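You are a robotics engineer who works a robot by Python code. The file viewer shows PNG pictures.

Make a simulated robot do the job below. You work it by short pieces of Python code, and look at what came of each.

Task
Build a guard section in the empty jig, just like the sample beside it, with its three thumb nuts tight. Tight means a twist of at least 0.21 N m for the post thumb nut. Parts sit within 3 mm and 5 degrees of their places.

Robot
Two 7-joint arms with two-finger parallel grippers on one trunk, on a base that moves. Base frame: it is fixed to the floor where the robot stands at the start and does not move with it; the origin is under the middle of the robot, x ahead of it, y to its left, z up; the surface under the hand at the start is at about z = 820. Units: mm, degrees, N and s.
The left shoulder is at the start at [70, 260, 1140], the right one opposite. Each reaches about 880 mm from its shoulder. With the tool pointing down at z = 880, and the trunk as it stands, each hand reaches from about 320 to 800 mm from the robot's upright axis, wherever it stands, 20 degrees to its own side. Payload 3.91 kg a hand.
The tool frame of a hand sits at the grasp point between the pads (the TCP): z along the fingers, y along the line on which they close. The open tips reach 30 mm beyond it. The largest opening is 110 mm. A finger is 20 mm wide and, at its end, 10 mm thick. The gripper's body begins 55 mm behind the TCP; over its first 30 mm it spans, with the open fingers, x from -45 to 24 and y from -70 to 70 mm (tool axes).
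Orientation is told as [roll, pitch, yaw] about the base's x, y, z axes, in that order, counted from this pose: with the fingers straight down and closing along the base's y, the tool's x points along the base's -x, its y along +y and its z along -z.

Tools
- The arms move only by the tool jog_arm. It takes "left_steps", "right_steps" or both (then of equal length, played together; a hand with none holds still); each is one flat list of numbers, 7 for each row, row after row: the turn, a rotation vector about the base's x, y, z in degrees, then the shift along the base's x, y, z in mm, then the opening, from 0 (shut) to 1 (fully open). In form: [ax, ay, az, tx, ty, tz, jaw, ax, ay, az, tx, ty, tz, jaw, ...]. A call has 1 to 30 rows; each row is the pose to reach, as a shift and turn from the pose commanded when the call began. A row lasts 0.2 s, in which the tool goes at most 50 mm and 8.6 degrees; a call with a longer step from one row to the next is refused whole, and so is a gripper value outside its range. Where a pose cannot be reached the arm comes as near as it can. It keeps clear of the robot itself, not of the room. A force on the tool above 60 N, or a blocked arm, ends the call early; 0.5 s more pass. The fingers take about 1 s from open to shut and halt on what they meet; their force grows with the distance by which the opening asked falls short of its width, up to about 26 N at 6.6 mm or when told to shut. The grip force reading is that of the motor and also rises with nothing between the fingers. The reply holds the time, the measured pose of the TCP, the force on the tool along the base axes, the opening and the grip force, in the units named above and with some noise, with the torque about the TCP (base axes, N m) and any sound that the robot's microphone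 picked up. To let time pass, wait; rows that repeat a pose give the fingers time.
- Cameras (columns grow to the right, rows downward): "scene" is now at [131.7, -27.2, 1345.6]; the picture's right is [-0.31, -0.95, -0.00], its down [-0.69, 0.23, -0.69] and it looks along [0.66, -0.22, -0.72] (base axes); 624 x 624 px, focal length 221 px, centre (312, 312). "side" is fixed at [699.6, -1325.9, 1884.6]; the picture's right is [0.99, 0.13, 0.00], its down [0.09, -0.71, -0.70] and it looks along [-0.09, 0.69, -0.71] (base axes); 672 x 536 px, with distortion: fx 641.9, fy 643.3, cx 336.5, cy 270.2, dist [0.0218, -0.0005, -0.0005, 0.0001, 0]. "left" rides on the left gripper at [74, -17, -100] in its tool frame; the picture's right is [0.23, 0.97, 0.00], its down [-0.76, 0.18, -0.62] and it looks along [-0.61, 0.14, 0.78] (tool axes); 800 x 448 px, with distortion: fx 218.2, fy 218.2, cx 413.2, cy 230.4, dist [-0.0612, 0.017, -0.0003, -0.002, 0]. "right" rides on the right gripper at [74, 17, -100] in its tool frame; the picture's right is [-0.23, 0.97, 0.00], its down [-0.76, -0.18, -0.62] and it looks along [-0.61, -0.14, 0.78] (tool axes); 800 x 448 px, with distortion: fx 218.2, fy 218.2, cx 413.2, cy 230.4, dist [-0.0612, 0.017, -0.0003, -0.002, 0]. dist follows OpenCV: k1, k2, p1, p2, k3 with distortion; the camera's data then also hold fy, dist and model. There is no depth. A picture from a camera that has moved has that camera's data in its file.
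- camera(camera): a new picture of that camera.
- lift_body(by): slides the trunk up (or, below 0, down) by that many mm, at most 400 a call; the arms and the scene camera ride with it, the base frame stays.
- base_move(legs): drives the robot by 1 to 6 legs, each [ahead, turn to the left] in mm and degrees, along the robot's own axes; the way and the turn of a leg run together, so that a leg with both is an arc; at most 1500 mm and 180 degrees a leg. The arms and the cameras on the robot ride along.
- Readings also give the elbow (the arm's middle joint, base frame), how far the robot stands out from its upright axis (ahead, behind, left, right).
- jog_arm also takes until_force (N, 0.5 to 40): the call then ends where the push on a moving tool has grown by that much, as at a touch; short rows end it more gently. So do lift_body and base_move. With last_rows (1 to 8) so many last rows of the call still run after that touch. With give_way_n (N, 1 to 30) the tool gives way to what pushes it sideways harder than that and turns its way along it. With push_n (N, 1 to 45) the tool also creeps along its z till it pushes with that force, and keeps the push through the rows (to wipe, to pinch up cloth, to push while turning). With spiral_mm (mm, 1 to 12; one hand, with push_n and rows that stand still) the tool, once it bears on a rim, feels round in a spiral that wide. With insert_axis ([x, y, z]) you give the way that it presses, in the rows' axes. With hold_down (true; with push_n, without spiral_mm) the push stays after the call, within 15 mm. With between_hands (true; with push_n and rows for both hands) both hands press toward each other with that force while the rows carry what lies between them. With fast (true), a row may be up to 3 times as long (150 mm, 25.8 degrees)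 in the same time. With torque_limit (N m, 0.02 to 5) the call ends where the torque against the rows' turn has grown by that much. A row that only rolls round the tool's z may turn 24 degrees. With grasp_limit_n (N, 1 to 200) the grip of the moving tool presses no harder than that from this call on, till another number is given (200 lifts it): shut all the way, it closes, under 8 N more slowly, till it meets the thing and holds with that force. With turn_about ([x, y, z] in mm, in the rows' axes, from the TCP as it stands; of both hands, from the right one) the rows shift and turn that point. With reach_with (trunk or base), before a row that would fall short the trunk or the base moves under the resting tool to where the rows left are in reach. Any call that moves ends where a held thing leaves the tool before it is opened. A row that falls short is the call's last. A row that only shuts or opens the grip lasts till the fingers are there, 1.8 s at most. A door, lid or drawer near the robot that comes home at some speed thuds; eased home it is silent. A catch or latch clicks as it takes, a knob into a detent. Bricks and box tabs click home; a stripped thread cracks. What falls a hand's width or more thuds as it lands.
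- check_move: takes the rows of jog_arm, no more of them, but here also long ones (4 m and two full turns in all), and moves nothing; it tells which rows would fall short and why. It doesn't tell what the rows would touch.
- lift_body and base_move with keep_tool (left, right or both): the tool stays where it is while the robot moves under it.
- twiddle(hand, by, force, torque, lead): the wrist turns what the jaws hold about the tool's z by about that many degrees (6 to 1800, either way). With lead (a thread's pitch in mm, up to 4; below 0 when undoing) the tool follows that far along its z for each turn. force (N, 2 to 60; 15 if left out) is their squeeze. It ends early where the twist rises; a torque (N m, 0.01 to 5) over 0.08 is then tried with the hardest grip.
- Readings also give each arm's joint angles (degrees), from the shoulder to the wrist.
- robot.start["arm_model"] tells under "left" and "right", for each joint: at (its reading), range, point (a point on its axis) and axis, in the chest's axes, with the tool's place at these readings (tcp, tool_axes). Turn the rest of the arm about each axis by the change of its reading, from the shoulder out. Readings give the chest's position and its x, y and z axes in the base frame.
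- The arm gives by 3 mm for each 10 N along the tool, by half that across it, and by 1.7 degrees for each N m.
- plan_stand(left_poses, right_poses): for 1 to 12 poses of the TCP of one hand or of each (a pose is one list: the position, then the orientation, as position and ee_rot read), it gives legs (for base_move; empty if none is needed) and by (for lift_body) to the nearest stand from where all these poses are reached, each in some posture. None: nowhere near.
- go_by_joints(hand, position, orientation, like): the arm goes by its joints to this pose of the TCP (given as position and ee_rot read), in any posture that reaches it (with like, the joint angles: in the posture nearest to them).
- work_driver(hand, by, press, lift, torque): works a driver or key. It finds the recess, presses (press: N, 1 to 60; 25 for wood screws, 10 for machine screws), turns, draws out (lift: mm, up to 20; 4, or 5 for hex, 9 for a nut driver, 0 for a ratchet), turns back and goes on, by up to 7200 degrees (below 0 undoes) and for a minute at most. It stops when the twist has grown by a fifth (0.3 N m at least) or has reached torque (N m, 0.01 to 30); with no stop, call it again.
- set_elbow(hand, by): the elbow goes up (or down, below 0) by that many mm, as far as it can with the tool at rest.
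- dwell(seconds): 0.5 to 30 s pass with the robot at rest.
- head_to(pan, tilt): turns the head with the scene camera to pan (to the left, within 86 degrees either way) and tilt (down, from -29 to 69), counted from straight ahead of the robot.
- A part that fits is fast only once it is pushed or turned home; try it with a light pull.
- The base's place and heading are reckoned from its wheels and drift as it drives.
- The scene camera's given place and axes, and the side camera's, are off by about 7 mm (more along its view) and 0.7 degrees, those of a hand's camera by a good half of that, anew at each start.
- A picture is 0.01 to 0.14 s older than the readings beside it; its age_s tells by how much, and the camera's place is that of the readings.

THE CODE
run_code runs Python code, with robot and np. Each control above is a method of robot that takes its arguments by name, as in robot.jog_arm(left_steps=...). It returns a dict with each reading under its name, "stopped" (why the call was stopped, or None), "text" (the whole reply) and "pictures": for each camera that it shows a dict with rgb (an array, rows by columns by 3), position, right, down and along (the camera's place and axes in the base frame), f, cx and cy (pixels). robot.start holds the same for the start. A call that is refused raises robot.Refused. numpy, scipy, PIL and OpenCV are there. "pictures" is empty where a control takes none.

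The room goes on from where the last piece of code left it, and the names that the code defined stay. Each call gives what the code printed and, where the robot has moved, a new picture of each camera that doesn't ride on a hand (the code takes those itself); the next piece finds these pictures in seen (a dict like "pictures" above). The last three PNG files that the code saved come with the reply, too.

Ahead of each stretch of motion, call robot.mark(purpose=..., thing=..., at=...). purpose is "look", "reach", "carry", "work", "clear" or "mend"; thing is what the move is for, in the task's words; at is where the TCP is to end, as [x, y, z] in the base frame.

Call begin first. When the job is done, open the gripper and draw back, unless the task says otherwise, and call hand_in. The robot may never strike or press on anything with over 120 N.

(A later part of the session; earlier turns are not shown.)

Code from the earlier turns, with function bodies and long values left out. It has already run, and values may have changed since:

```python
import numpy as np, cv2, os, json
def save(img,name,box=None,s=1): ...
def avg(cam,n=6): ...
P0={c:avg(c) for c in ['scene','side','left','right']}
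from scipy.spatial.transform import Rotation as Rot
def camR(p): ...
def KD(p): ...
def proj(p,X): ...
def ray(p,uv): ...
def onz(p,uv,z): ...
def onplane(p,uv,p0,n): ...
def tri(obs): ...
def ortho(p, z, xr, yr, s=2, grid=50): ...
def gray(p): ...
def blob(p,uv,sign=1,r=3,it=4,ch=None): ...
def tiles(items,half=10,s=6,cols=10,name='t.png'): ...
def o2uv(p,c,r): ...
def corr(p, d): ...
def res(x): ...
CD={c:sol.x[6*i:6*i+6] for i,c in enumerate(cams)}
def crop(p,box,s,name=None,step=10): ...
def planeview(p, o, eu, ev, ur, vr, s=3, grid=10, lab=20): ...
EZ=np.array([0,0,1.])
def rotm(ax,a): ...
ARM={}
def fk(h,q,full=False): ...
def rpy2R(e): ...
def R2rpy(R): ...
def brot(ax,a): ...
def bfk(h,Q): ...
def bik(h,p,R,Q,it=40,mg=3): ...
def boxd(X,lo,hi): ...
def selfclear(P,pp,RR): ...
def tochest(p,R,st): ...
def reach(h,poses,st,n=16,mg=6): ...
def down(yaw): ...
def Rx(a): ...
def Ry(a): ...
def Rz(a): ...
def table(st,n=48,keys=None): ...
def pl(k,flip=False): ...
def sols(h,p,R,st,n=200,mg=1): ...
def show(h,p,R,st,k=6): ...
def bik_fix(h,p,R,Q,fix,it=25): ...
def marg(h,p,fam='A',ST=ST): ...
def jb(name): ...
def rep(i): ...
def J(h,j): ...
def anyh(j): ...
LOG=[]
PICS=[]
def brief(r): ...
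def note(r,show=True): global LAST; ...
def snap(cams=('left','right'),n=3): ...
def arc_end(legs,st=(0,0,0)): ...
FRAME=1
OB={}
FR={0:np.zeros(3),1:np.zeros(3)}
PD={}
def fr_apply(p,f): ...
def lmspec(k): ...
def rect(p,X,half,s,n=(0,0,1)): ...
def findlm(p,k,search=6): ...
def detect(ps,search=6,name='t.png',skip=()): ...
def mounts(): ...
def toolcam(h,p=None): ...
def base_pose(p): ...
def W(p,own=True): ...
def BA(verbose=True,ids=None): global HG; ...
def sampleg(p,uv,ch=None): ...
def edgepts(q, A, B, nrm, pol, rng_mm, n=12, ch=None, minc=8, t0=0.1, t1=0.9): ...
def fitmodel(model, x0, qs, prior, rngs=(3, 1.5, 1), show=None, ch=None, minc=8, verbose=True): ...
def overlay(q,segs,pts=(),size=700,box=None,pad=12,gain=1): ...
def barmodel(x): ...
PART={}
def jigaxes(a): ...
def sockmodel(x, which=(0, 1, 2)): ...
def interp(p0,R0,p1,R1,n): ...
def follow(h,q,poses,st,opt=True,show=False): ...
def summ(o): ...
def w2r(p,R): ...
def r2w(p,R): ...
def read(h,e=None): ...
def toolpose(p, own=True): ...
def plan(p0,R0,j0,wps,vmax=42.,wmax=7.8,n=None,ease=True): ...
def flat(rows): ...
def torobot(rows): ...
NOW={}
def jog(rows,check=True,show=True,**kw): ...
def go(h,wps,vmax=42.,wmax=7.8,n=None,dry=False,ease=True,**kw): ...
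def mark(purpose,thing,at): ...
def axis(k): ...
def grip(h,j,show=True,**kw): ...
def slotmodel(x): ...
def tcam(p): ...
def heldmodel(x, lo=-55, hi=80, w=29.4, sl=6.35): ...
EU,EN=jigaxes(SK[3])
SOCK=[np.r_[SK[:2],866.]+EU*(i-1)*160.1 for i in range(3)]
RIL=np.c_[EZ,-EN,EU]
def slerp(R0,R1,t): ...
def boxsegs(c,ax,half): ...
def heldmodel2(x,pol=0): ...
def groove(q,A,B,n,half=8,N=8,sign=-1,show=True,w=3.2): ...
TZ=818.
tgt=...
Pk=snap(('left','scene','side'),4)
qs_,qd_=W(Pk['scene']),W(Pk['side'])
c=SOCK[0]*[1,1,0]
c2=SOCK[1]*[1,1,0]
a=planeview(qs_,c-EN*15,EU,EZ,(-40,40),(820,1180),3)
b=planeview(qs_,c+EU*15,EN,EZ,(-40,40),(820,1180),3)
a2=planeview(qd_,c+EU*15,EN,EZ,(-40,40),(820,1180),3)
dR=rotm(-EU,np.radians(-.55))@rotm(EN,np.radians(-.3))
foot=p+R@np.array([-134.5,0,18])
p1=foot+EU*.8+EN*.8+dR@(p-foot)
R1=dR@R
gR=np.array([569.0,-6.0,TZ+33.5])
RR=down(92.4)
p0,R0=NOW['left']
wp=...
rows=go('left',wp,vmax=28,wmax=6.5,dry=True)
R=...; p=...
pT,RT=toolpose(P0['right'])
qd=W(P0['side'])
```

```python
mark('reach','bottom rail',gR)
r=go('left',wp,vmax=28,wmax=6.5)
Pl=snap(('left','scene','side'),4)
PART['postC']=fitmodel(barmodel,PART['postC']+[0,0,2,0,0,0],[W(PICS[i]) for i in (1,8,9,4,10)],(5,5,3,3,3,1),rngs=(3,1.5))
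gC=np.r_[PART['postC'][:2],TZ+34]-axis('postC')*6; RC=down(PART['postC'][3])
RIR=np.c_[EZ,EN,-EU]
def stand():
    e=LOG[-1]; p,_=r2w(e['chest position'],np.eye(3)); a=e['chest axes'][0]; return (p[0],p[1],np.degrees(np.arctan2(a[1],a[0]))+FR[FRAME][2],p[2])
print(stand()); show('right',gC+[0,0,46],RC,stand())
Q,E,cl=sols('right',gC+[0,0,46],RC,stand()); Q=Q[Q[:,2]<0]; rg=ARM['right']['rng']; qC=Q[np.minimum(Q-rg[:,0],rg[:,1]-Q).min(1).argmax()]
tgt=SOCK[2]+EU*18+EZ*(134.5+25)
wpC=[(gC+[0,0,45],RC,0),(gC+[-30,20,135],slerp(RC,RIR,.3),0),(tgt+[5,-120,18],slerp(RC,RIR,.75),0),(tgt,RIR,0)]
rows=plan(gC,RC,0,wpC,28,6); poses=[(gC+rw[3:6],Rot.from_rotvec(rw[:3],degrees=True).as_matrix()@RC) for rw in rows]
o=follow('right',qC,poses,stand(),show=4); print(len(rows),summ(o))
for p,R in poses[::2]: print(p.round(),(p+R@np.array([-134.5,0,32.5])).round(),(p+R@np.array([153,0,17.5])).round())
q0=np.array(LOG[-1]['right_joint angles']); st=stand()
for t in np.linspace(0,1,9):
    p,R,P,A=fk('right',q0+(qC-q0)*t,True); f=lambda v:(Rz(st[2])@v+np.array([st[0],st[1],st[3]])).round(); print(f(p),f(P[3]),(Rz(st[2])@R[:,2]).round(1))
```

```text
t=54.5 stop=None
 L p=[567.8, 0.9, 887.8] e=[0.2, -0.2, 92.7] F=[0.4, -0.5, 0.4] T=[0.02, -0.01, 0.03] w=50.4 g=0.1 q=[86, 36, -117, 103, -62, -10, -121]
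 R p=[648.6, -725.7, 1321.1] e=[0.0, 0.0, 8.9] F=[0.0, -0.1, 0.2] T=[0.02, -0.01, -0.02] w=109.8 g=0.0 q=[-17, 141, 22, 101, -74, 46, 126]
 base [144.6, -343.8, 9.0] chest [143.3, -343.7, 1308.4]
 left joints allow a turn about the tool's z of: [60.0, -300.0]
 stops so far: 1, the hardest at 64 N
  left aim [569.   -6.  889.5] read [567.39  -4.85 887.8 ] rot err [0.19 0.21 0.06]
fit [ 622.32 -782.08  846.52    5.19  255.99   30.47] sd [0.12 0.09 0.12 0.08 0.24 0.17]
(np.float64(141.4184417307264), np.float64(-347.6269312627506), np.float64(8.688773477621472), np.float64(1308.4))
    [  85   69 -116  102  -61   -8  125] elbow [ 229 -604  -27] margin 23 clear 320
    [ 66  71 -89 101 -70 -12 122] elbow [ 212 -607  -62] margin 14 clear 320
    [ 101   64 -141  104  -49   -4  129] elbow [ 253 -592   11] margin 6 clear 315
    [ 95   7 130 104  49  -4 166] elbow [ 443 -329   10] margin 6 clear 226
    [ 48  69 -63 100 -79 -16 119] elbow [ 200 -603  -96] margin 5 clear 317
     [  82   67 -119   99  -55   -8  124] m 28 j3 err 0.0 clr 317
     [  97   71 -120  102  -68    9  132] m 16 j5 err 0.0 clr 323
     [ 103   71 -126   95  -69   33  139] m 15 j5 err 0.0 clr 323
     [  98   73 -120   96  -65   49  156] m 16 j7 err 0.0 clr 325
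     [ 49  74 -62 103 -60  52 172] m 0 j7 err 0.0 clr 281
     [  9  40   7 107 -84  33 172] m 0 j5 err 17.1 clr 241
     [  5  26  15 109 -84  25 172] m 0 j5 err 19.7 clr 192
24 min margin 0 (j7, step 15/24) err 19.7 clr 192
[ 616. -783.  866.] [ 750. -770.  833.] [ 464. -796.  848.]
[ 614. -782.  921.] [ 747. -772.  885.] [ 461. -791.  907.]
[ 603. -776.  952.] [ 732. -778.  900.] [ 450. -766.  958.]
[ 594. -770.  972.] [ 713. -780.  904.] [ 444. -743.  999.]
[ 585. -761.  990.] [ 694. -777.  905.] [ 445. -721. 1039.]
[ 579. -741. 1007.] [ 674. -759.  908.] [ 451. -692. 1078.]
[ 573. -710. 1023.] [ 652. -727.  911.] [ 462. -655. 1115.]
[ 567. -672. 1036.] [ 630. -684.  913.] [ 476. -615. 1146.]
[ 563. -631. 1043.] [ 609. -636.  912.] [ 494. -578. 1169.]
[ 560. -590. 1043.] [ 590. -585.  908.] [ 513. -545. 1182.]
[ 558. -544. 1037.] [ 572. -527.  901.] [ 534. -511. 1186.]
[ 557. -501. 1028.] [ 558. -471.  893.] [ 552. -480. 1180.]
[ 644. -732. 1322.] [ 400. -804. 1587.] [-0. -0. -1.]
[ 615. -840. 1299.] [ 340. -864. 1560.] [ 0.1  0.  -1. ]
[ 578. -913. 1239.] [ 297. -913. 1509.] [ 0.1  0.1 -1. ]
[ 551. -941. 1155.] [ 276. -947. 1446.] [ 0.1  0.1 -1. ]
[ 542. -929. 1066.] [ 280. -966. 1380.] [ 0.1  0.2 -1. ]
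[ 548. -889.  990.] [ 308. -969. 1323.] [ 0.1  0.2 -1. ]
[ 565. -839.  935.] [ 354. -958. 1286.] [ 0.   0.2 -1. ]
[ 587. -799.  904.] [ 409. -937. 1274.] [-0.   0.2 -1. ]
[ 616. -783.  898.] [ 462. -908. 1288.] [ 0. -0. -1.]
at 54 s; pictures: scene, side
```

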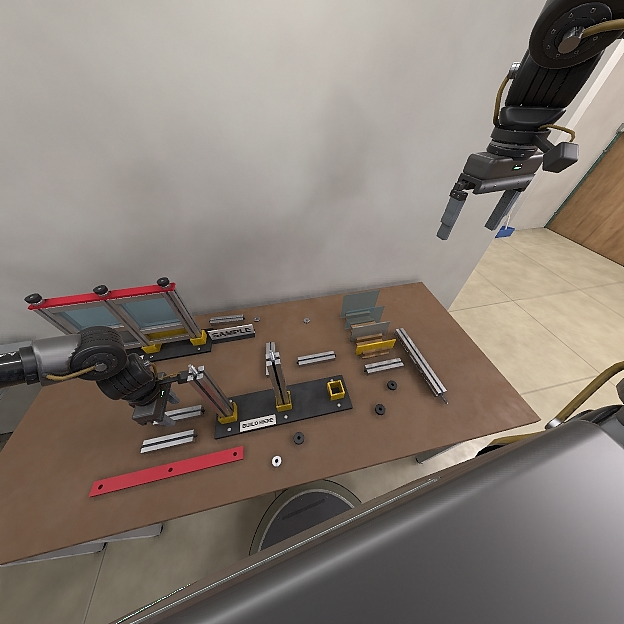

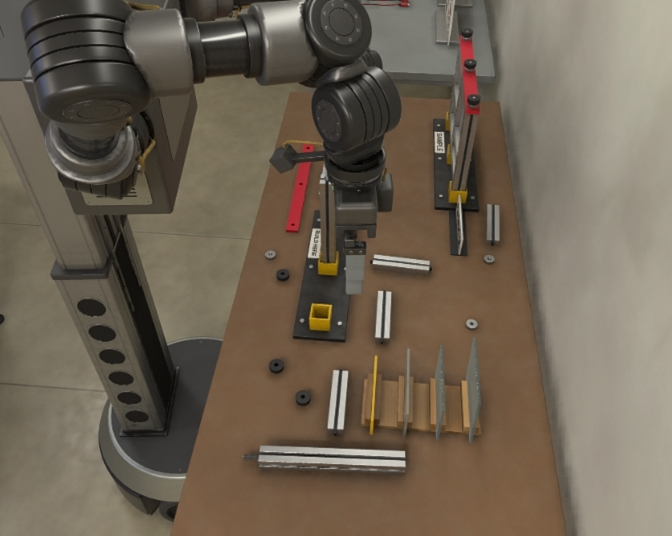

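```python
RC=down(PART['postC'][3]+180); RIR=np.c_[-EZ,-EN,-EU]; print(np.linalg.det(RIR))
hv=gC+[-5,-5,105]
Q,E,cl=sols('right',hv,RC,stand()); Q=Q[Q[:,2]<0]; qC=Q[np.minimum(Q-rg[:,0],rg[:,1]-Q).min(1).argmax()]; print(qC)
wpC=[(gC+[0,0,45],RC,0),(gC+[-30,10,135],slerp(RC,RIR,.3),0),(tgt+[5,-130,18],slerp(RC,RIR,.75),0),(tgt,RIR,0)]
rows=plan(gC,RC,0,wpC,28,6); poses=[(gC+rw[3:6],Rot.from_rotvec(rw[:3],degrees=True).as_matrix()@RC) for rw in rows]
o=follow('right',qC,poses+[(tgt-EZ*60,RIR)],stand(),show=4); print(len(rows),summ(o))
if min(a[1] for a in o)>8:
    pr,Rr=w2r(hv,RC)
    mark('reach','third post',gC)
    r=note(robot.go_by_joints(hand='right',position=flat(pr),orientation=flat(R2rpy(Rr)),like=flat(qC)))
    NOW['right']=(hv,RC)
    Pm=snap(('right',)); save(Pm['right']['rgb'],'a.png',None,2); print(toolpose(Pm['right'])[0],R2rpy(toolpose(Pm['right'])[1]))
    x=fitmodel(lambda x:slotmodel(np.r_[x,257,29.4,6.35]),PART['postC'][:4],[W(Pm['right'])],(3,3,5,1),rngs=(4,1.5,1),show='b.png',verbose=2)
```

```text
1.0
[  99.64   72.19 -122.09  108.5   -67.3    -4.27  -51.89]
     [  83   66 -121   99  -54   -8  -56] m 26 j3 err 0.0 clr 317
     [  97   71 -121  101  -68    9  -49] m 16 j5 err 0.0 clr 323
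     [ 103   71 -127   94  -70   33  -43] m 14 j5 err 0.0 clr 323
     [ 101   73 -124   94  -66   51  -27] m 18 j5 err 0.0 clr 325
     [  84   77 -110  104  -41   57    9] m 37 j3 err 0.0 clr 286
     [  62   74 -101  112   -4   48   41] m 32 j4 err 0.0 clr 251
     [  46   62 -100  104   14   43   47] m 40 j4 err 0.0 clr 257
     [  46   62 -100  104   14   43   47] m 40 j4 err 0.0 clr 257
24 min margin 14 (j5, step 9/25) err 0.0 clr 232
Traceback (most recent call last):
  File "code48", line 11, in <module>
    r=note(robot.go_by_joints(hand='right',position=flat(pr),orientation=flat(R2rpy(Rr)),like=flat(qC)))
           ~~~~~~~~~~~~~~~~~~^^^^^^^^^^^^^^^^^^^^^^^^^^^^^^^^^^^^^^^^^^^^^^^^^^^^^^^^^^^^^^^^^^^^^^^^^^
Refused: it found no way there; nothing moved
at 54 s; pictures: scene, side
```

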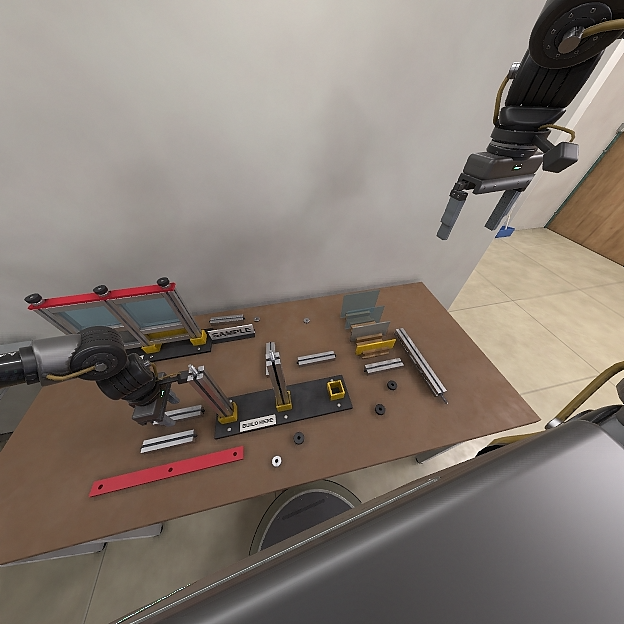

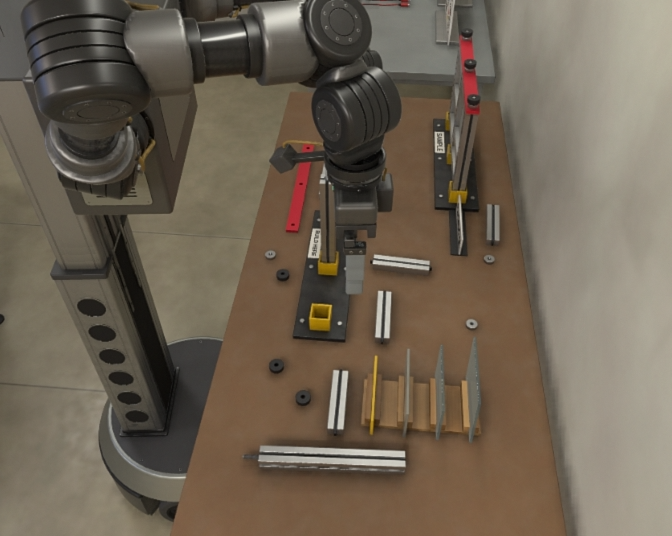

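```python
def jpath(h,q0,q1,st,n=21):
    Qs=q0+(q1-q0)*np.linspace(0,1,n)[:,None]; pp,RR,P,A=bfk(h,Qs); d=pp[-1]-pp[0]; t=np.clip((pp-pp[0])@d/(d@d),0,1)
    dev=np.linalg.norm(pp-pp[0]-t[:,None]*d,axis=1).max(); return dev,min(pp[0,2],pp[-1,2])-pp[:,2].min()
q0=np.array(LOG[-1]['right_joint angles'])
for off in ([-5,-5,105],[0,0,60],[-10,-40,110]):
    Q,E,cl=sols('right',gC+off,RC,stand(),n=300); Q=Q[Q[:,2]<0]; Q=Q[np.argsort(Q[:,2])]
    print(off)
    for q in Q[::max(1,len(Q)//8)]: print('  ',q.round(),np.round(jpath('right',q0,q,stand())))
```

```text
[-5, -5, 105]
   [ 115.   67. -146.  110.  -56.   -1.  -49.] [196.  16.]
   [ 106.   71. -132.  109.  -63.   -3.  -51.] [201.   8.]
   [  87.   74. -105.  108.  -73.   -6.  -53.] [198.   0.]
   [ 76.  74. -91. 107. -78.  -8. -54.] [193.   0.]
   [ 66.  74. -77. 107. -82.  -9. -55.] [187.   0.]
   [ 65.  74. -75. 107. -83.  -9. -55.] [186.   0.]
   [ 64.  74. -74. 107. -83. -10. -55.] [185.   0.]
   [-57. 146. -17. 112.  -3.   5. -34.] [52.  0.]
   [-56. 144. -14. 112.  -7.   5. -35.] [51.  0.]
[0, 0, 60]
   [ 106.   63. -146.  105.  -48.   -3.  -49.] [198.  12.]
   [ 106.   64. -145.  105.  -49.   -3.  -50.] [198.  12.]
   [  97.   68. -130.  104.  -57.   -5.  -52.] [203.   4.]
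   [  80.   71. -106.  103.  -67.   -9.  -55.] [203.   0.]
   [ 53.  70. -67. 101. -80. -14. -59.] [189.   0.]
   [ 48.  69. -60. 101. -83. -15. -60.] [186.   0.]
   [ 47.  69. -59. 101. -83. -16. -60.] [185.   0.]
   [-65. 144. -11. 107.  -4.   3. -34.] [59.  0.]
   [-65. 143. -10. 107.  -5.   3. -34.] [59.  0.]
[-10, -40, 110]
   [ 118.   72. -146.  107.  -59.   -0.  -56.] [194.  14.]
   [ 102.   76. -124.  106.  -68.   -3.  -58.] [197.   3.]
   [ 82.  78. -97. 105. -76.  -5. -60.] [190.   0.]
   [ 69.  78. -81. 104. -80.  -7. -61.] [181.   0.]
   [ 60.  77. -70. 104. -83.  -8. -62.] [175.   0.]
   [ 60.  77. -69. 104. -83.  -8. -62.] [174.   0.]
   [-57. 146. -24. 109.   3.   8. -37.] [54.  0.]
   [-56. 146. -24. 109.   3.   8. -37.] [54.  0.]
   [-55. 142. -20. 109.  -4.   8. -39.] [52.  0.]
at 54 s; pictures: none, as the robot has not moved
```

```python
hv=gC+[-8,-25,110]
Q,E,cl=sols('right',hv,RC,stand(),n=300); qC=Q[np.abs(Q[:,2]+95).argmin()]; print(qC,jpath('right',q0,qC,stand()))
pr,Rr=w2r(hv,RC)
mark('reach','third post',gC)
r=note(robot.go_by_joints(hand='right',position=flat(pr),orientation=flat(R2rpy(Rr)),like=flat(qC)))
NOW['right']=(hv,RC)
Pm=snap(('right',)); save(Pm['right']['rgb'],'a.png',None,2); print(toolpose(Pm['right'])[0],R2rpy(toolpose(Pm['right'])[1]))
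x=fitmodel(lambda x:slotmodel(np.r_[x,257,29.4,6.35]),PART['postC'][:4],[W(Pm['right'])],(3,3,5,1),rngs=(4,1.5,1),show='b.png',verbose=2)
```

```text
[ 79.89  76.39 -94.6  106.14 -76.76  -6.24 -57.39] (np.float64(191.0436366089068), np.float64(0.0))
t=59.4 stop=None
 L p=[567.7, 1.0, 888.3] e=[0.1, -0.1, 92.7] F=[-0.3, -0.4, 0.4] T=[0.05, 0.0, 0.0] w=50.4 g=0.1 q=[87, 36, -118, 104, -61, -9, -120]
 R p=[612.7, -802.0, 961.5] e=[0.0, 0.0, -174.5] F=[0.0, 0.5, 0.4] T=[-0.06, 0.0, 0.03] w=109.8 g=0.1 q=[78, 76, -91, 106, -78, -6, -57]
 base [144.6, -343.8, 9.0] chest [142.4, -344.5, 1305.3]
 stops so far: 1, the hardest at 64 N
[ 608.89 -808.05  961.39] [   0.     -0.01 -174.72]
fit [ 623.31 -782.78  847.54    5.  ] sd [0.82 0.12 0.92 0.05]
   c0/e0:15,-0.04 c0/e3:9,-0.02 c0/e4:3,-0.00 c0/e5:3,0.05 c0/e6:15,0.64 c0/e7:15,0.08
at 59 s; pictures: scene, side, a.png, b.png
```

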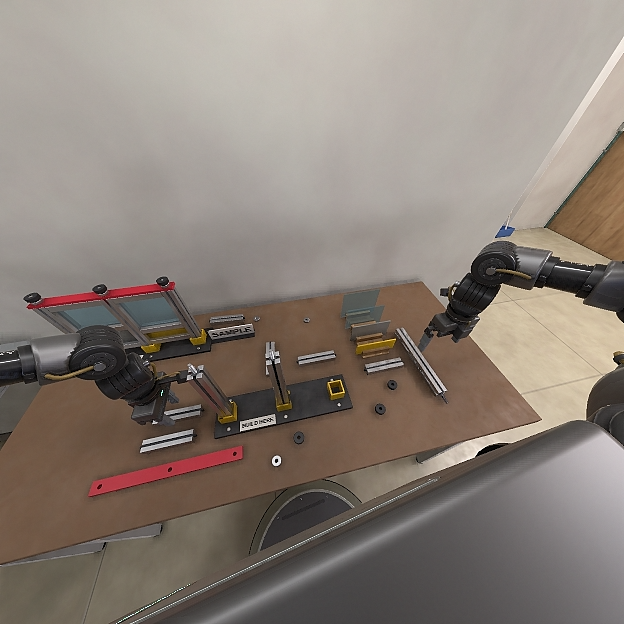

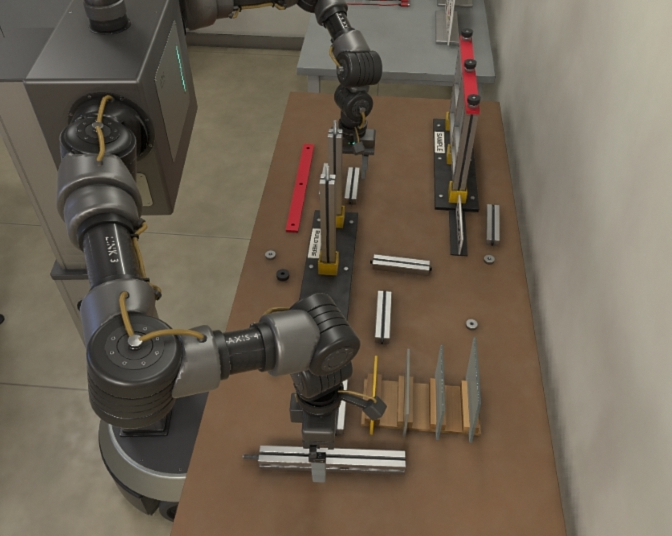

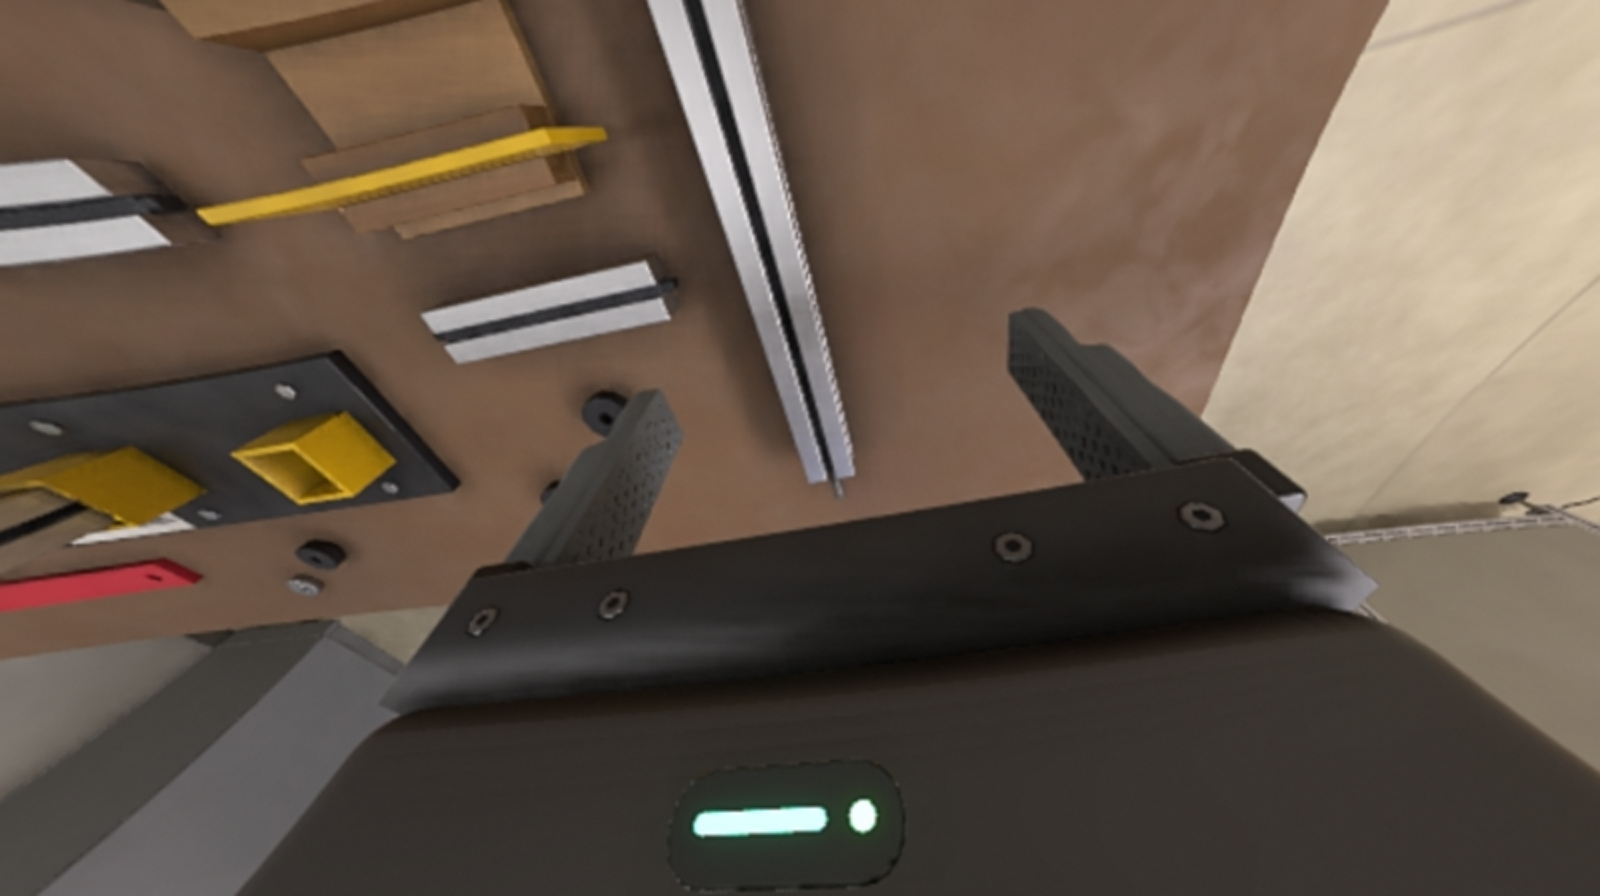

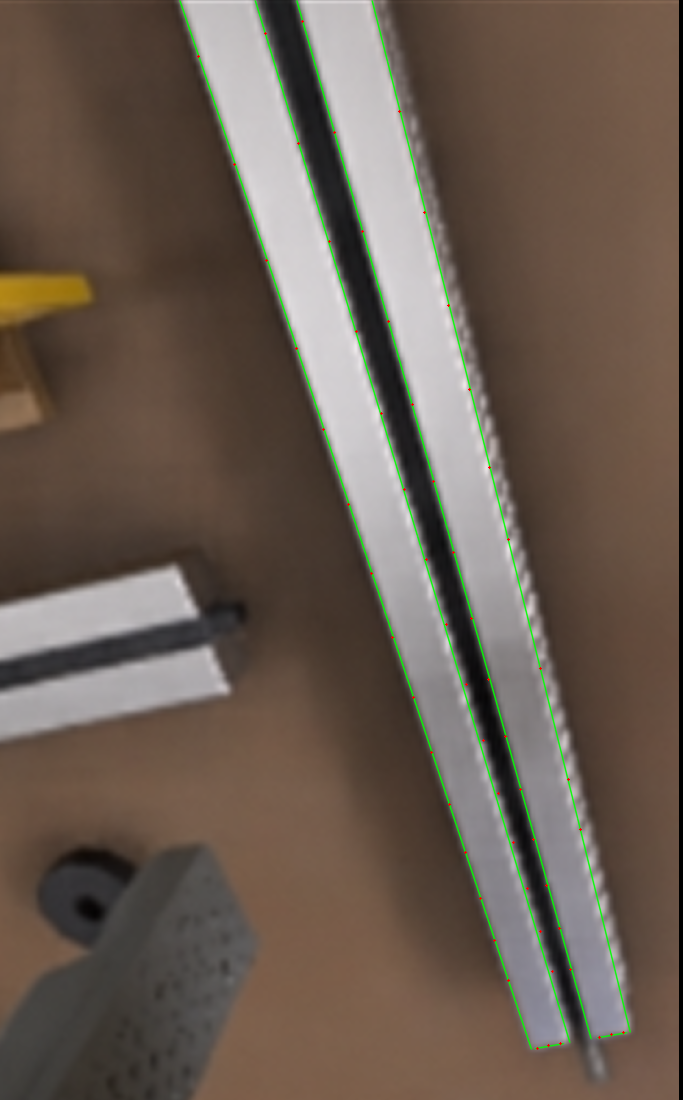

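```python
detect([Pm['right']],search=4,name=None); print(list(OB[Pm['right']['id']])); s=BA(0); print(PD[Pm['right']['id']],CD['right'])
x=fitmodel(lambda x:slotmodel(np.r_[x,257,29.4,6.35]),PART['postC'][:4],[W(Pm['right'])],(3,3,5,1),rngs=(3,1.5,1))
PART['postC'][:4]=x; NOW['right']=toolpose(Pm['right'])
gC=np.r_[x[:2],TZ+34.5]-axis('postC')*5; RC=down(x[3]+180)
mark('reach','third post',gC)
r=go('right',[(gC+[0,0,62],RC,.52),(gC+[0,0,38],RC,.48)],vmax=16,show=False)
r=go('right',[(gC,RC,.48)],vmax=10,until_force=5)
if not r['stopped']:
    r=grip('right',0)
    Pn=snap(('right',))
    xh=fitmodel(lambda x:heldmodel(x,18,85),(0,4,0,0,0),[tcam(Pn['right'])],(1,3,1,1,.03),rngs=(3,1.5,1),verbose=2,show='b.png')
    p0,R0=NOW['right']
    tgt=SOCK[2]+EU*18.5+EZ*(133.5+25)
    wpC=[(p0+[0,0,45],R0,0),(p0+[-30,10,135],slerp(R0,RIR,.3),0),(tgt+[5,-130,18],slerp(R0,RIR,.75),0),(tgt,RIR,0)]
    rows=go('right',wpC,vmax=28,wmax=6,dry=True)
```

```text
['h3', 'j2f', 'j2n', 'j3f', 'j3n', 'n1', 'n3', 'w1']
[-0.01 -0.07 -0.   -0.28  0.05  0.03] [ 0.03  0.19 -0.1  -2.27  5.05 10.15]
fit [ 623.29 -782.13  847.66    4.94] sd [0.81 0.12 0.91 0.05]
t=63.7 stop=None
 L p=[567.7, 0.9, 888.2] e=[0.1, -0.1, 92.7] F=[-1.1, 0.0, 0.5] T=[-0.01, 0.01, 0.0] w=50.4 g=0.1 q=[87, 36, -118, 104, -61, -9, -120]
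 R p=[620.6, -776.3, 853.0] e=[0.1, 0.0, -174.7] F=[-0.3, -0.5, 0.6] T=[-0.01, -0.03, -0.03] w=53.2 g=0.0 q=[64, 68, -94, 96, -63, -12, -60]
 base [144.6, -343.8, 9.0] chest [142.2, -344.6, 1305.3]
 right joints allow a turn about the tool's z of: [230.0, -110.0]
 stops so far: 1, the hardest at 64 N
  right aim [ 618.31 -782.56  852.5 ] read [ 616.85 -782.22  853.  ] rot err [-0.1  -0.01  0.11]
t=64.5 stop=None
 L p=[567.7, 0.9, 888.2] e=[0.0, -0.1, 92.5] F=[0.4, 0.0, -0.7] T=[-0.03, -0.01, -0.03] w=50.4 g=0.1 q=[87, 36, -118, 104, -61, -9, -120]
 R p=[621.5, -776.5, 853.3] e=[0.1, 0.0, -174.7] F=[0.3, 0.8, 1.2] T=[0.01, 0.01, -0.01] w=30.0 g=25.9 q=[64, 68, -94, 96, -63, -12, -60]
 base [144.6, -343.8, 9.0] chest [142.1, -344.6, 1305.3]
 left_mean force: [0.05, 0.09, 0.03]
 right_mean force: [-0.11, 0.26, 0.56]
 right joints allow a turn about the tool's z of: [230.0, -110.0]
 stops so far: 1, the hardest at 64 N
  right aim [ 618.31 -782.56  852.5 ] read [ 617.75 -782.42  853.3 ] rot err [-0.1  -0.01  0.11]
fit [ 0.16  3.87 -0.02 -0.49 -0.  ] sd [0.07 0.38 0.07 0.36 0.03]
   c0/e0:28,-0.03 c0/e1:29,0.01 c0/e2:30,0.03 c0/e3:29,-0.04
24 rows every row is in reach
at 64 s; pictures: scene, side, b.png
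```

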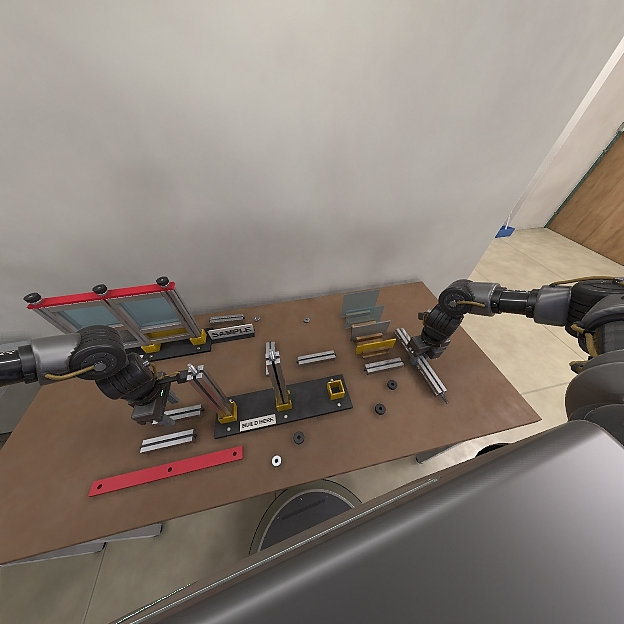

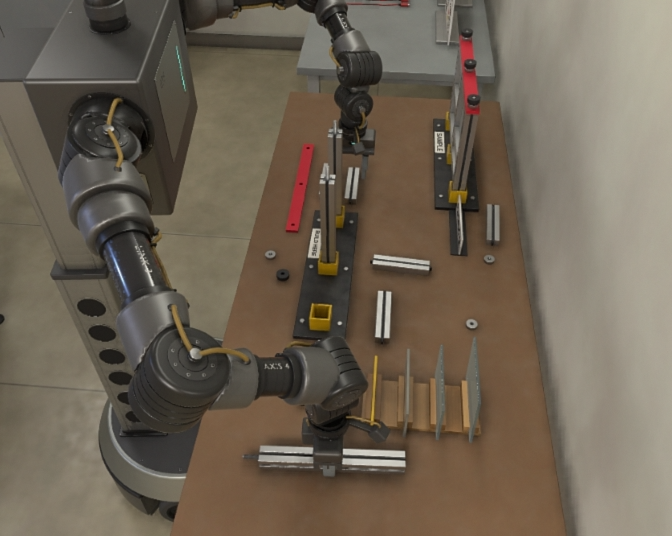

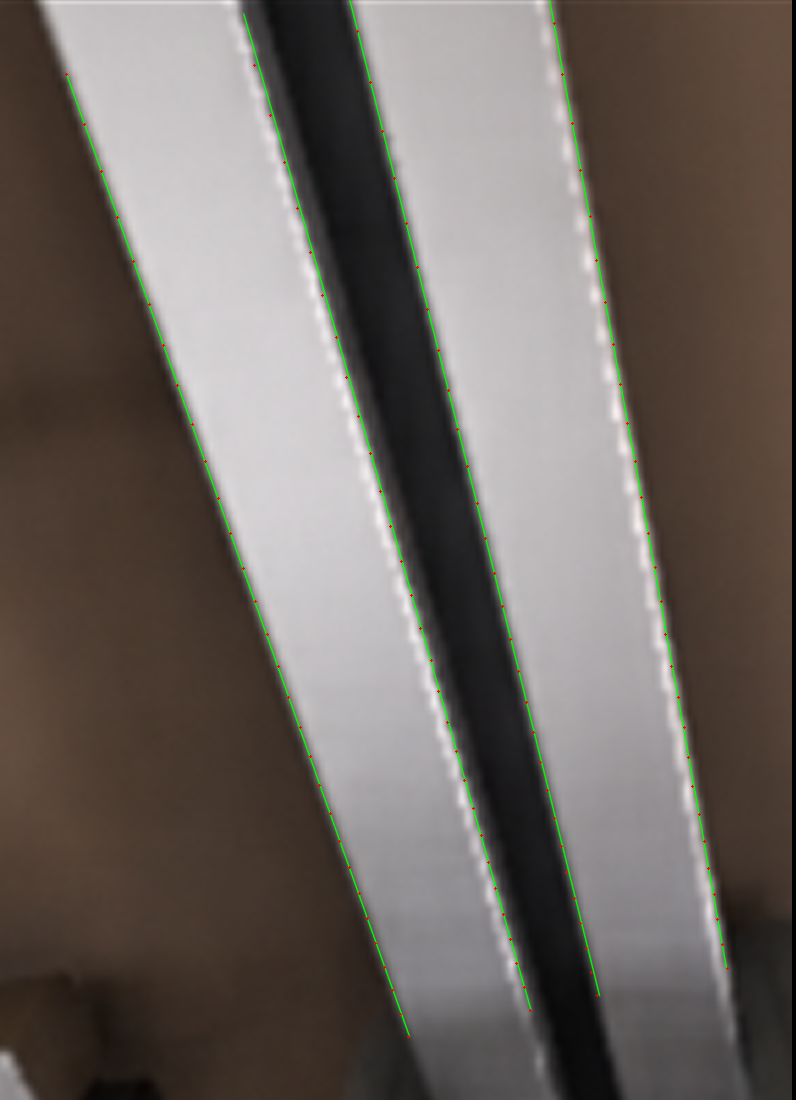

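```python
for rw in rows[::2]:
    R=Rot.from_rotvec(rw[:3],degrees=True).as_matrix()@R0; p=p0+rw[3:6]; print(p.round(),'foot',(p+R@np.array([134,0,33])).round(),'cam',(p+R@np.array([90,17,-100])).round())
mark('carry','third post',tgt)
r=go('right',wpC,vmax=28,wmax=6)
Po=snap(('right','scene','side'),4)
detect([Po['scene']],search=4,name=None); s=BA(0)
qs_,qd_=W(Po['scene']),W(Po['side']); c=SOCK[2]*[1,1,0]
print('EU'); groove(qs_,c-EN*15+EZ*900,c-EN*15+EZ*990,EU,N=4); groove(qs_,c-EN*15+EZ*1055,c-EN*15+EZ*1140,EU,N=4)
print('EN (side)'); groove(qd_,c+EU*15+EZ*900,c+EU*15+EZ*1140,EN,N=8)
a=planeview(qs_,c-EN*15,EU,EZ,(-40,40),(820,1180),3); a2=planeview(qd_,c+EU*15,EN,EZ,(-40,40),(820,1180),3)
save(np.hstack([a,a2]),'a.png'); save(Po['right']['rgb'],'b.png',None,2)
p,R=toolpose(Po['right']); foot=p+R@np.array([133.5,0,18.9]); print('foot',foot,'off (EU,EN)',(foot-SOCK[2])@EU,(foot-SOCK[2])@EN,np.degrees(Rot.from_matrix(R@RIR.T).as_rotvec()))
```

```text
[ 618. -783.  866.] foot [ 752. -771.  833.] cam [ 709. -792.  966.]
[ 616. -782.  921.] foot [ 749. -773.  885.] cam [ 709. -796. 1019.]
[ 605. -780.  953.] foot [ 733. -782.  901.] cam [ 707. -816. 1035.]
[ 596. -776.  973.] foot [ 715. -787.  904.] cam [ 701. -833. 1037.]
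[ 587. -771.  990.] foot [ 695. -787.  905.] cam [ 691. -847. 1033.]
[ 580. -754. 1007.] foot [ 674. -772.  908.] cam [ 678. -846. 1028.]
[ 573. -723. 1023.] foot [ 652. -740.  911.] cam [ 661. -827. 1021.]
[ 568. -684. 1035.] foot [ 630. -696.  912.] cam [ 640. -796. 1011.]
[ 563. -641. 1042.] foot [ 609. -646.  911.] cam [ 618. -757.  997.]
[ 560. -599. 1042.] foot [ 589. -593.  907.] cam [ 594. -714.  979.]
[ 558. -549. 1036.] foot [ 571. -531.  900.] cam [ 569. -659.  958.]
[ 557. -502. 1027.] foot [ 558. -471.  892.] cam [ 548. -604.  938.]
t=69.6 stop=None
 L p=[567.9, 0.9, 888.0] e=[0.2, -0.1, 92.7] F=[0.3, -0.6, 0.2] T=[-0.03, -0.03, 0.02] w=50.4 g=0.0 q=[86, 36, -118, 103, -61, -10, -120]
 R p=[559.0, -485.7, 1023.8] e=[28.1, -89.9, 64.8] F=[-0.3, -0.1, -2.6] T=[-0.05, -0.05, 0.02] w=30.0 g=26.0 q=[50, 67, -97, 114, 9, 39, 50]
 base [144.6, -343.8, 9.0] chest [143.3, -344.3, 1306.8]
 right joints allow a turn about the tool's z of: [120.0, -220.0]
 stops so far: 1, the hardest at 64 N
  right aim [ 556.77 -492.13 1024.5 ] read [ 556.54 -491.35 1023.8 ] rot err [-0.09  0.04  0.4 ]
EU
[0.06 1.36 0.94 0.5 ]
[ 0.   -0.3  -0.25 -0.19]
EN (side)
[ 2.69 -4.52  6.51  0.81  0.9   0.63  0.96  1.03]
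foot [ 555.87 -471.94  890.39] off (EU,EN) -1.7118327786972383 -0.10093264814676561 [-0.05 -0.02  0.3 ]
at 70 s; pictures: scene, side, a.png, b.png
```

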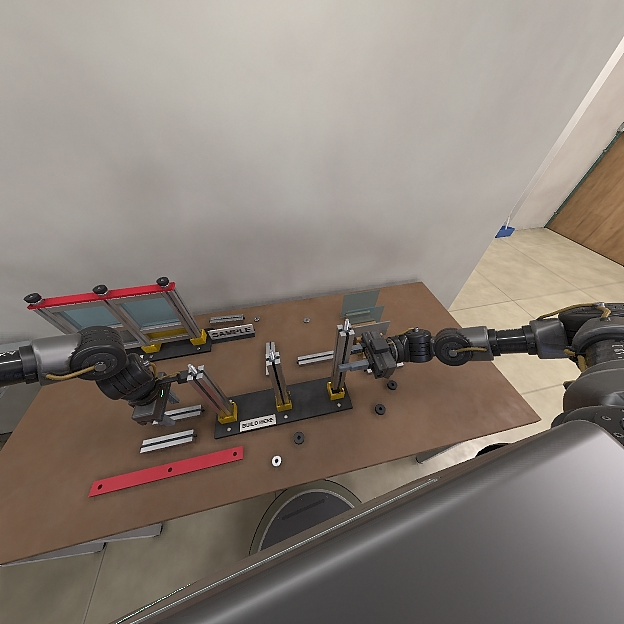

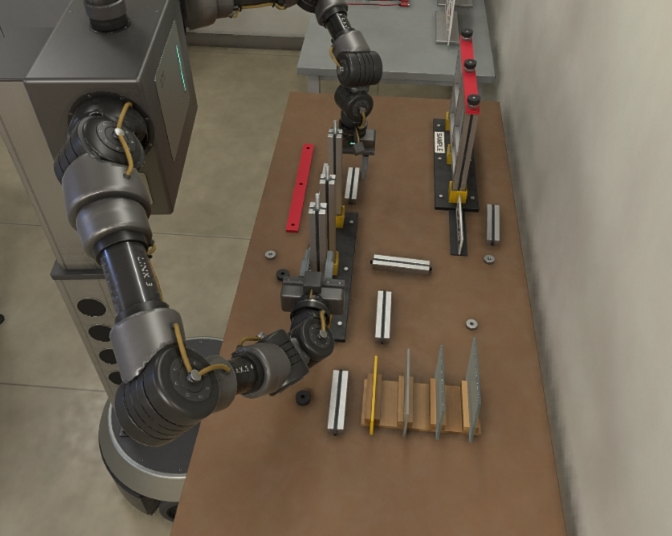

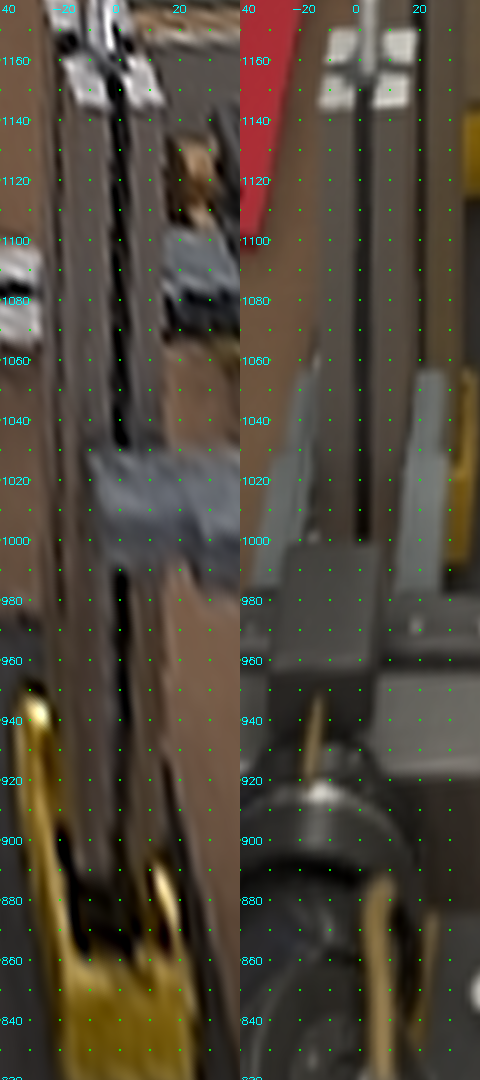

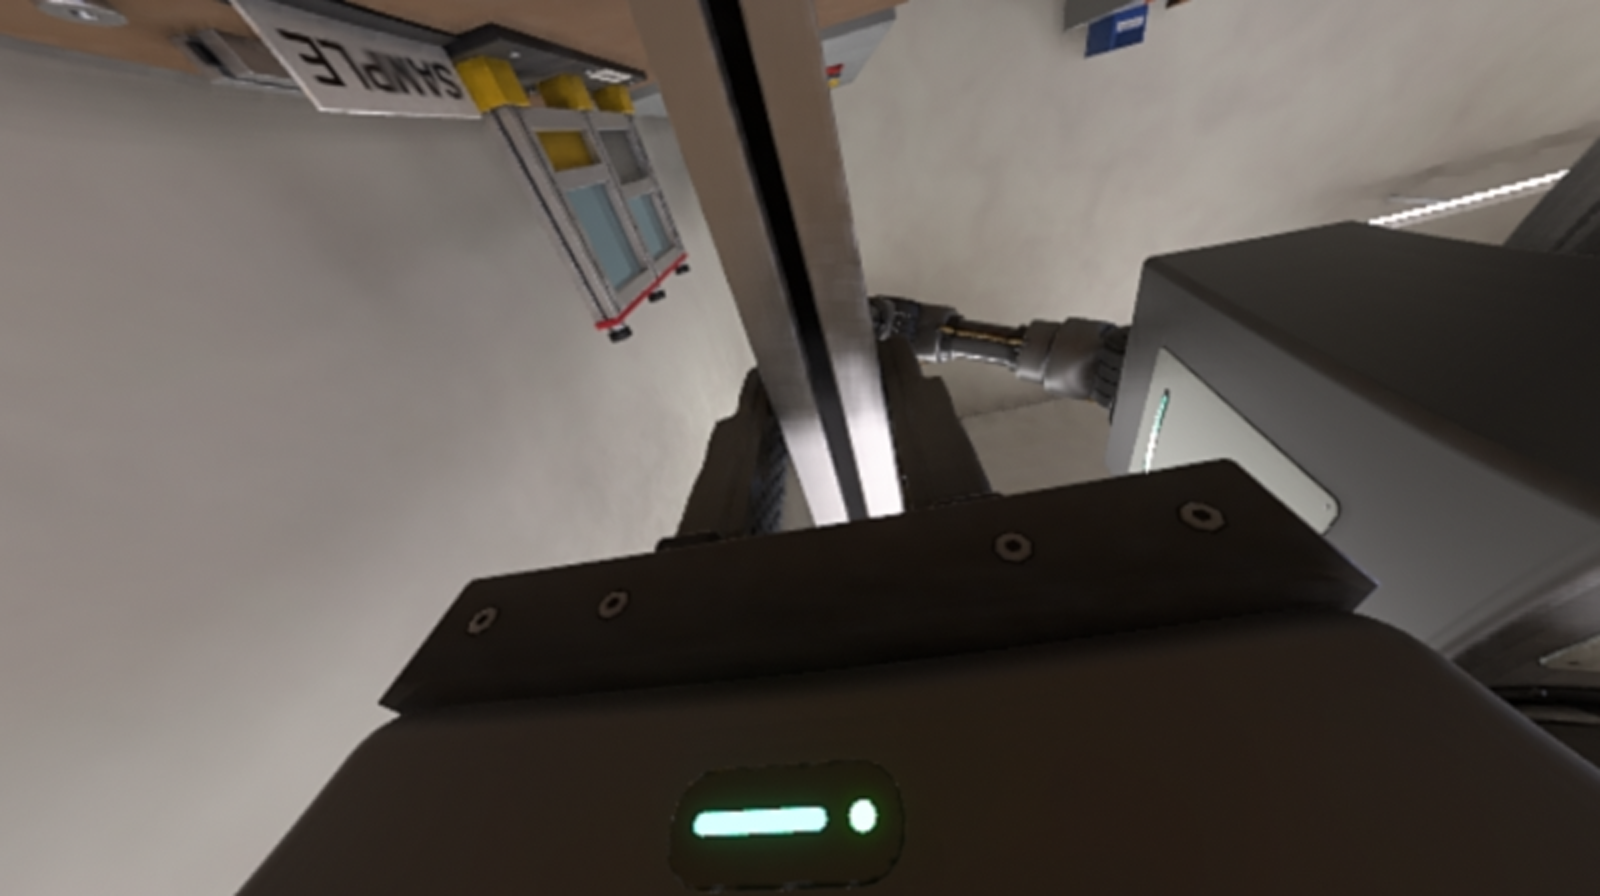

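```python
p,R=NOW['right']
mark('carry','third post',p-EZ*59)
r=go('right',[(p-EZ*67,R,0)],vmax=8,until_force=10)
print('foot z',read('right')[0][2]-133.5)
```

```text
t=73.0 stop=stopped in row 10 (right hand): the force on the tool changed by as much as was asked; the commanded pose now lies on the row's line, as far along as the tool got
 L p=[568.0, 0.8, 888.0] e=[0.2, -0.1, 92.6] F=[0.8, -0.9, -0.2] T=[0.0, 0.02, 0.0] w=50.4 g=0.1 q=[86, 36, -118, 103, -61, -10, -120]
 R p=[559.3, -486.3, 963.7] e=[-146.6, -89.9, -120.7] F=[0.9, 1.2, -2.1] T=[-0.07, 0.0, -0.02] w=30.0 g=25.9 q=[44, 62, -97, 104, 11, 43, 46]
 base [144.6, -343.8, 9.0] chest [143.4, -344.4, 1306.6]
 right joints allow a turn about the tool's z of: [130.0, -230.0]
 stops so far: 1, the hardest at 64 N
 stopped in row 10 (right hand): the force on the tool changed by as much as was asked; the commanded pose now lies on the row's line, as far along as the tool got
  right aim [ 556.77 -492.13  957.5 ] read [ 556.84 -491.95  963.7 ] rot err [ 0.09 -0.05  0.2 ]
foot z 830.2
at 73 s; pictures: scene, side
```

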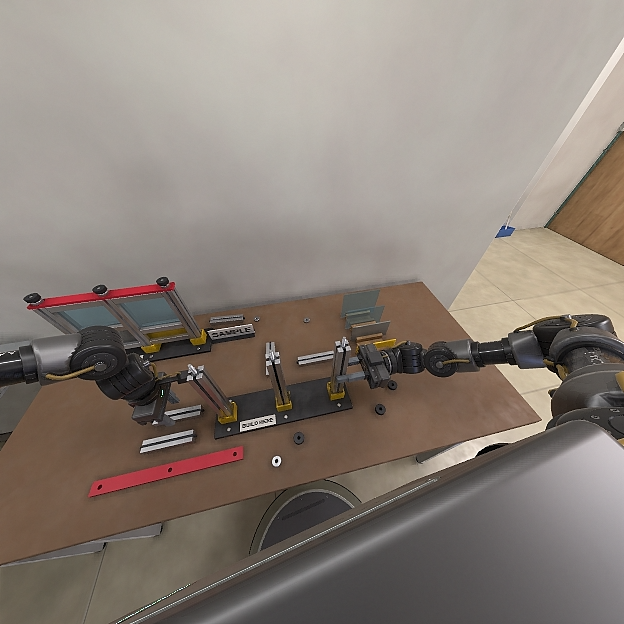

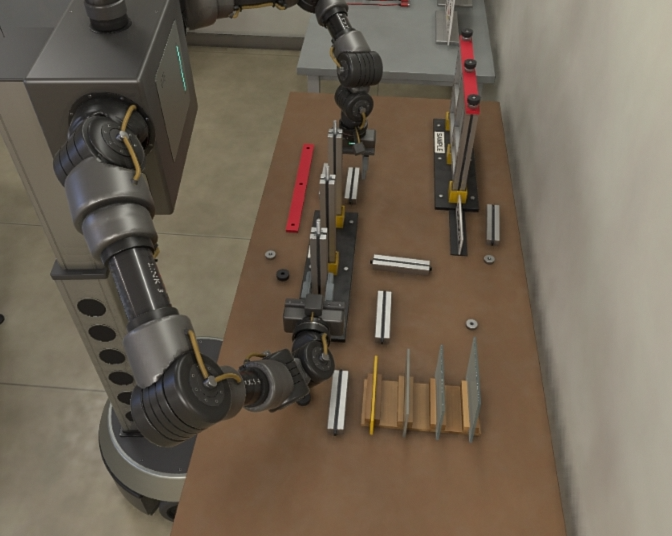

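```python
PART['R5']=fitmodel(barmodel,PART['R5']+[0,0,2,0,0,0],[W(PICS[i]) for i in (1,8,9,4,10)]+[W(Pm['right'])],(5,5,3,3,3,1),rngs=(3,1.5))
mark('clear','third post',NOW['right'][0]+EU*50)
r=grip('right',.5,show=False)
g5=np.r_[PART['R5'][:2],TZ+34]; R5=down(PART['R5'][3])
p0,R0=NOW['right']
wp=[(p0+EU*50+EZ*4,R0,.5),(np.array([585,-610,975.]),slerp(R0,R5,.5),.48),(g5+[-3,5,75],slerp(R0,R5,.95),.46),(g5+[0,0,38],R5,.46)]
rows=go('right',wp,vmax=28,wmax=6.5,dry=True)
for rw in rows[::2]:
    R=Rot.from_rotvec(rw[:3],degrees=True).as_matrix()@R0; p=p0+rw[3:6]; print(p.round(),'tip',(p+R@np.array([10,0,30])).round(),'cam',(p+R@np.array([90,17,-100])).round())
mark('reach','bottom rail, right bay',g5)
r=go('right',wp,vmax=28,wmax=6.5)
Pp=snap(('left','right','scene','side'),4)
save(Pp['left']['rgb'],'a.png',None,2); save(Pp['right']['rgb'],'b.png',None,2)
```

```text
fit [ 617.1  -658.75  836.7    92.86  129.23   29.88] sd [0.06 0.11 0.14 0.1  0.2  0.13]
18 rows every row is in reach
[ 557. -506.  965.] tip [ 556. -476.  955.] cam [ 545. -606.  875.]
[ 562. -560.  970.] tip [ 560. -531.  958.] cam [ 549. -665.  885.]
[ 569. -582.  973.] tip [ 568. -555.  955.] cam [ 557. -703.  913.]
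[ 576. -594.  974.] tip [ 575. -573.  951.] cam [ 565. -726.  943.]
[ 583. -606.  975.] tip [ 582. -590.  948.] cam [ 572. -741.  974.]
[ 592. -621.  972.] tip [ 591. -612.  942.] cam [ 581. -753. 1002.]
[ 601. -635.  961.] tip [ 601. -633.  929.] cam [ 590. -757. 1019.]
[ 611. -649.  940.] tip [ 611. -654.  909.] cam [ 599. -754. 1024.]
[ 617. -658.  900.] tip [ 617. -667.  870.] cam [ 604. -750.  998.]
t=77.8 stop=None
 L p=[567.9, 0.9, 888.2] e=[0.1, -0.1, 92.5] F=[0.1, -0.2, 0.0] T=[0.02, -0.02, -0.03] w=50.4 g=0.0 q=[86, 36, -118, 103, -61, -10, -120]
 R p=[619.5, -653.1, 889.3] e=[0.0, -0.2, 93.1] F=[0.5, 0.4, -0.4] T=[0.01, -0.03, -0.02] w=51.0 g=0.0 q=[77, 56, -106, 110, -67, -15, 57]
 base [144.6, -343.8, 9.0] chest [143.5, -344.0, 1308.8]
 right joints allow a turn about the tool's z of: [110.0, -230.0]
 stops so far: 1, the hardest at 64 N
  right aim [ 617.1  -658.75  890.  ] read [ 616.3  -659.01  889.3 ] rot err [ 0.2   0.01 -0.02]
at 78 s; pictures: scene, side, a.png, b.png
```

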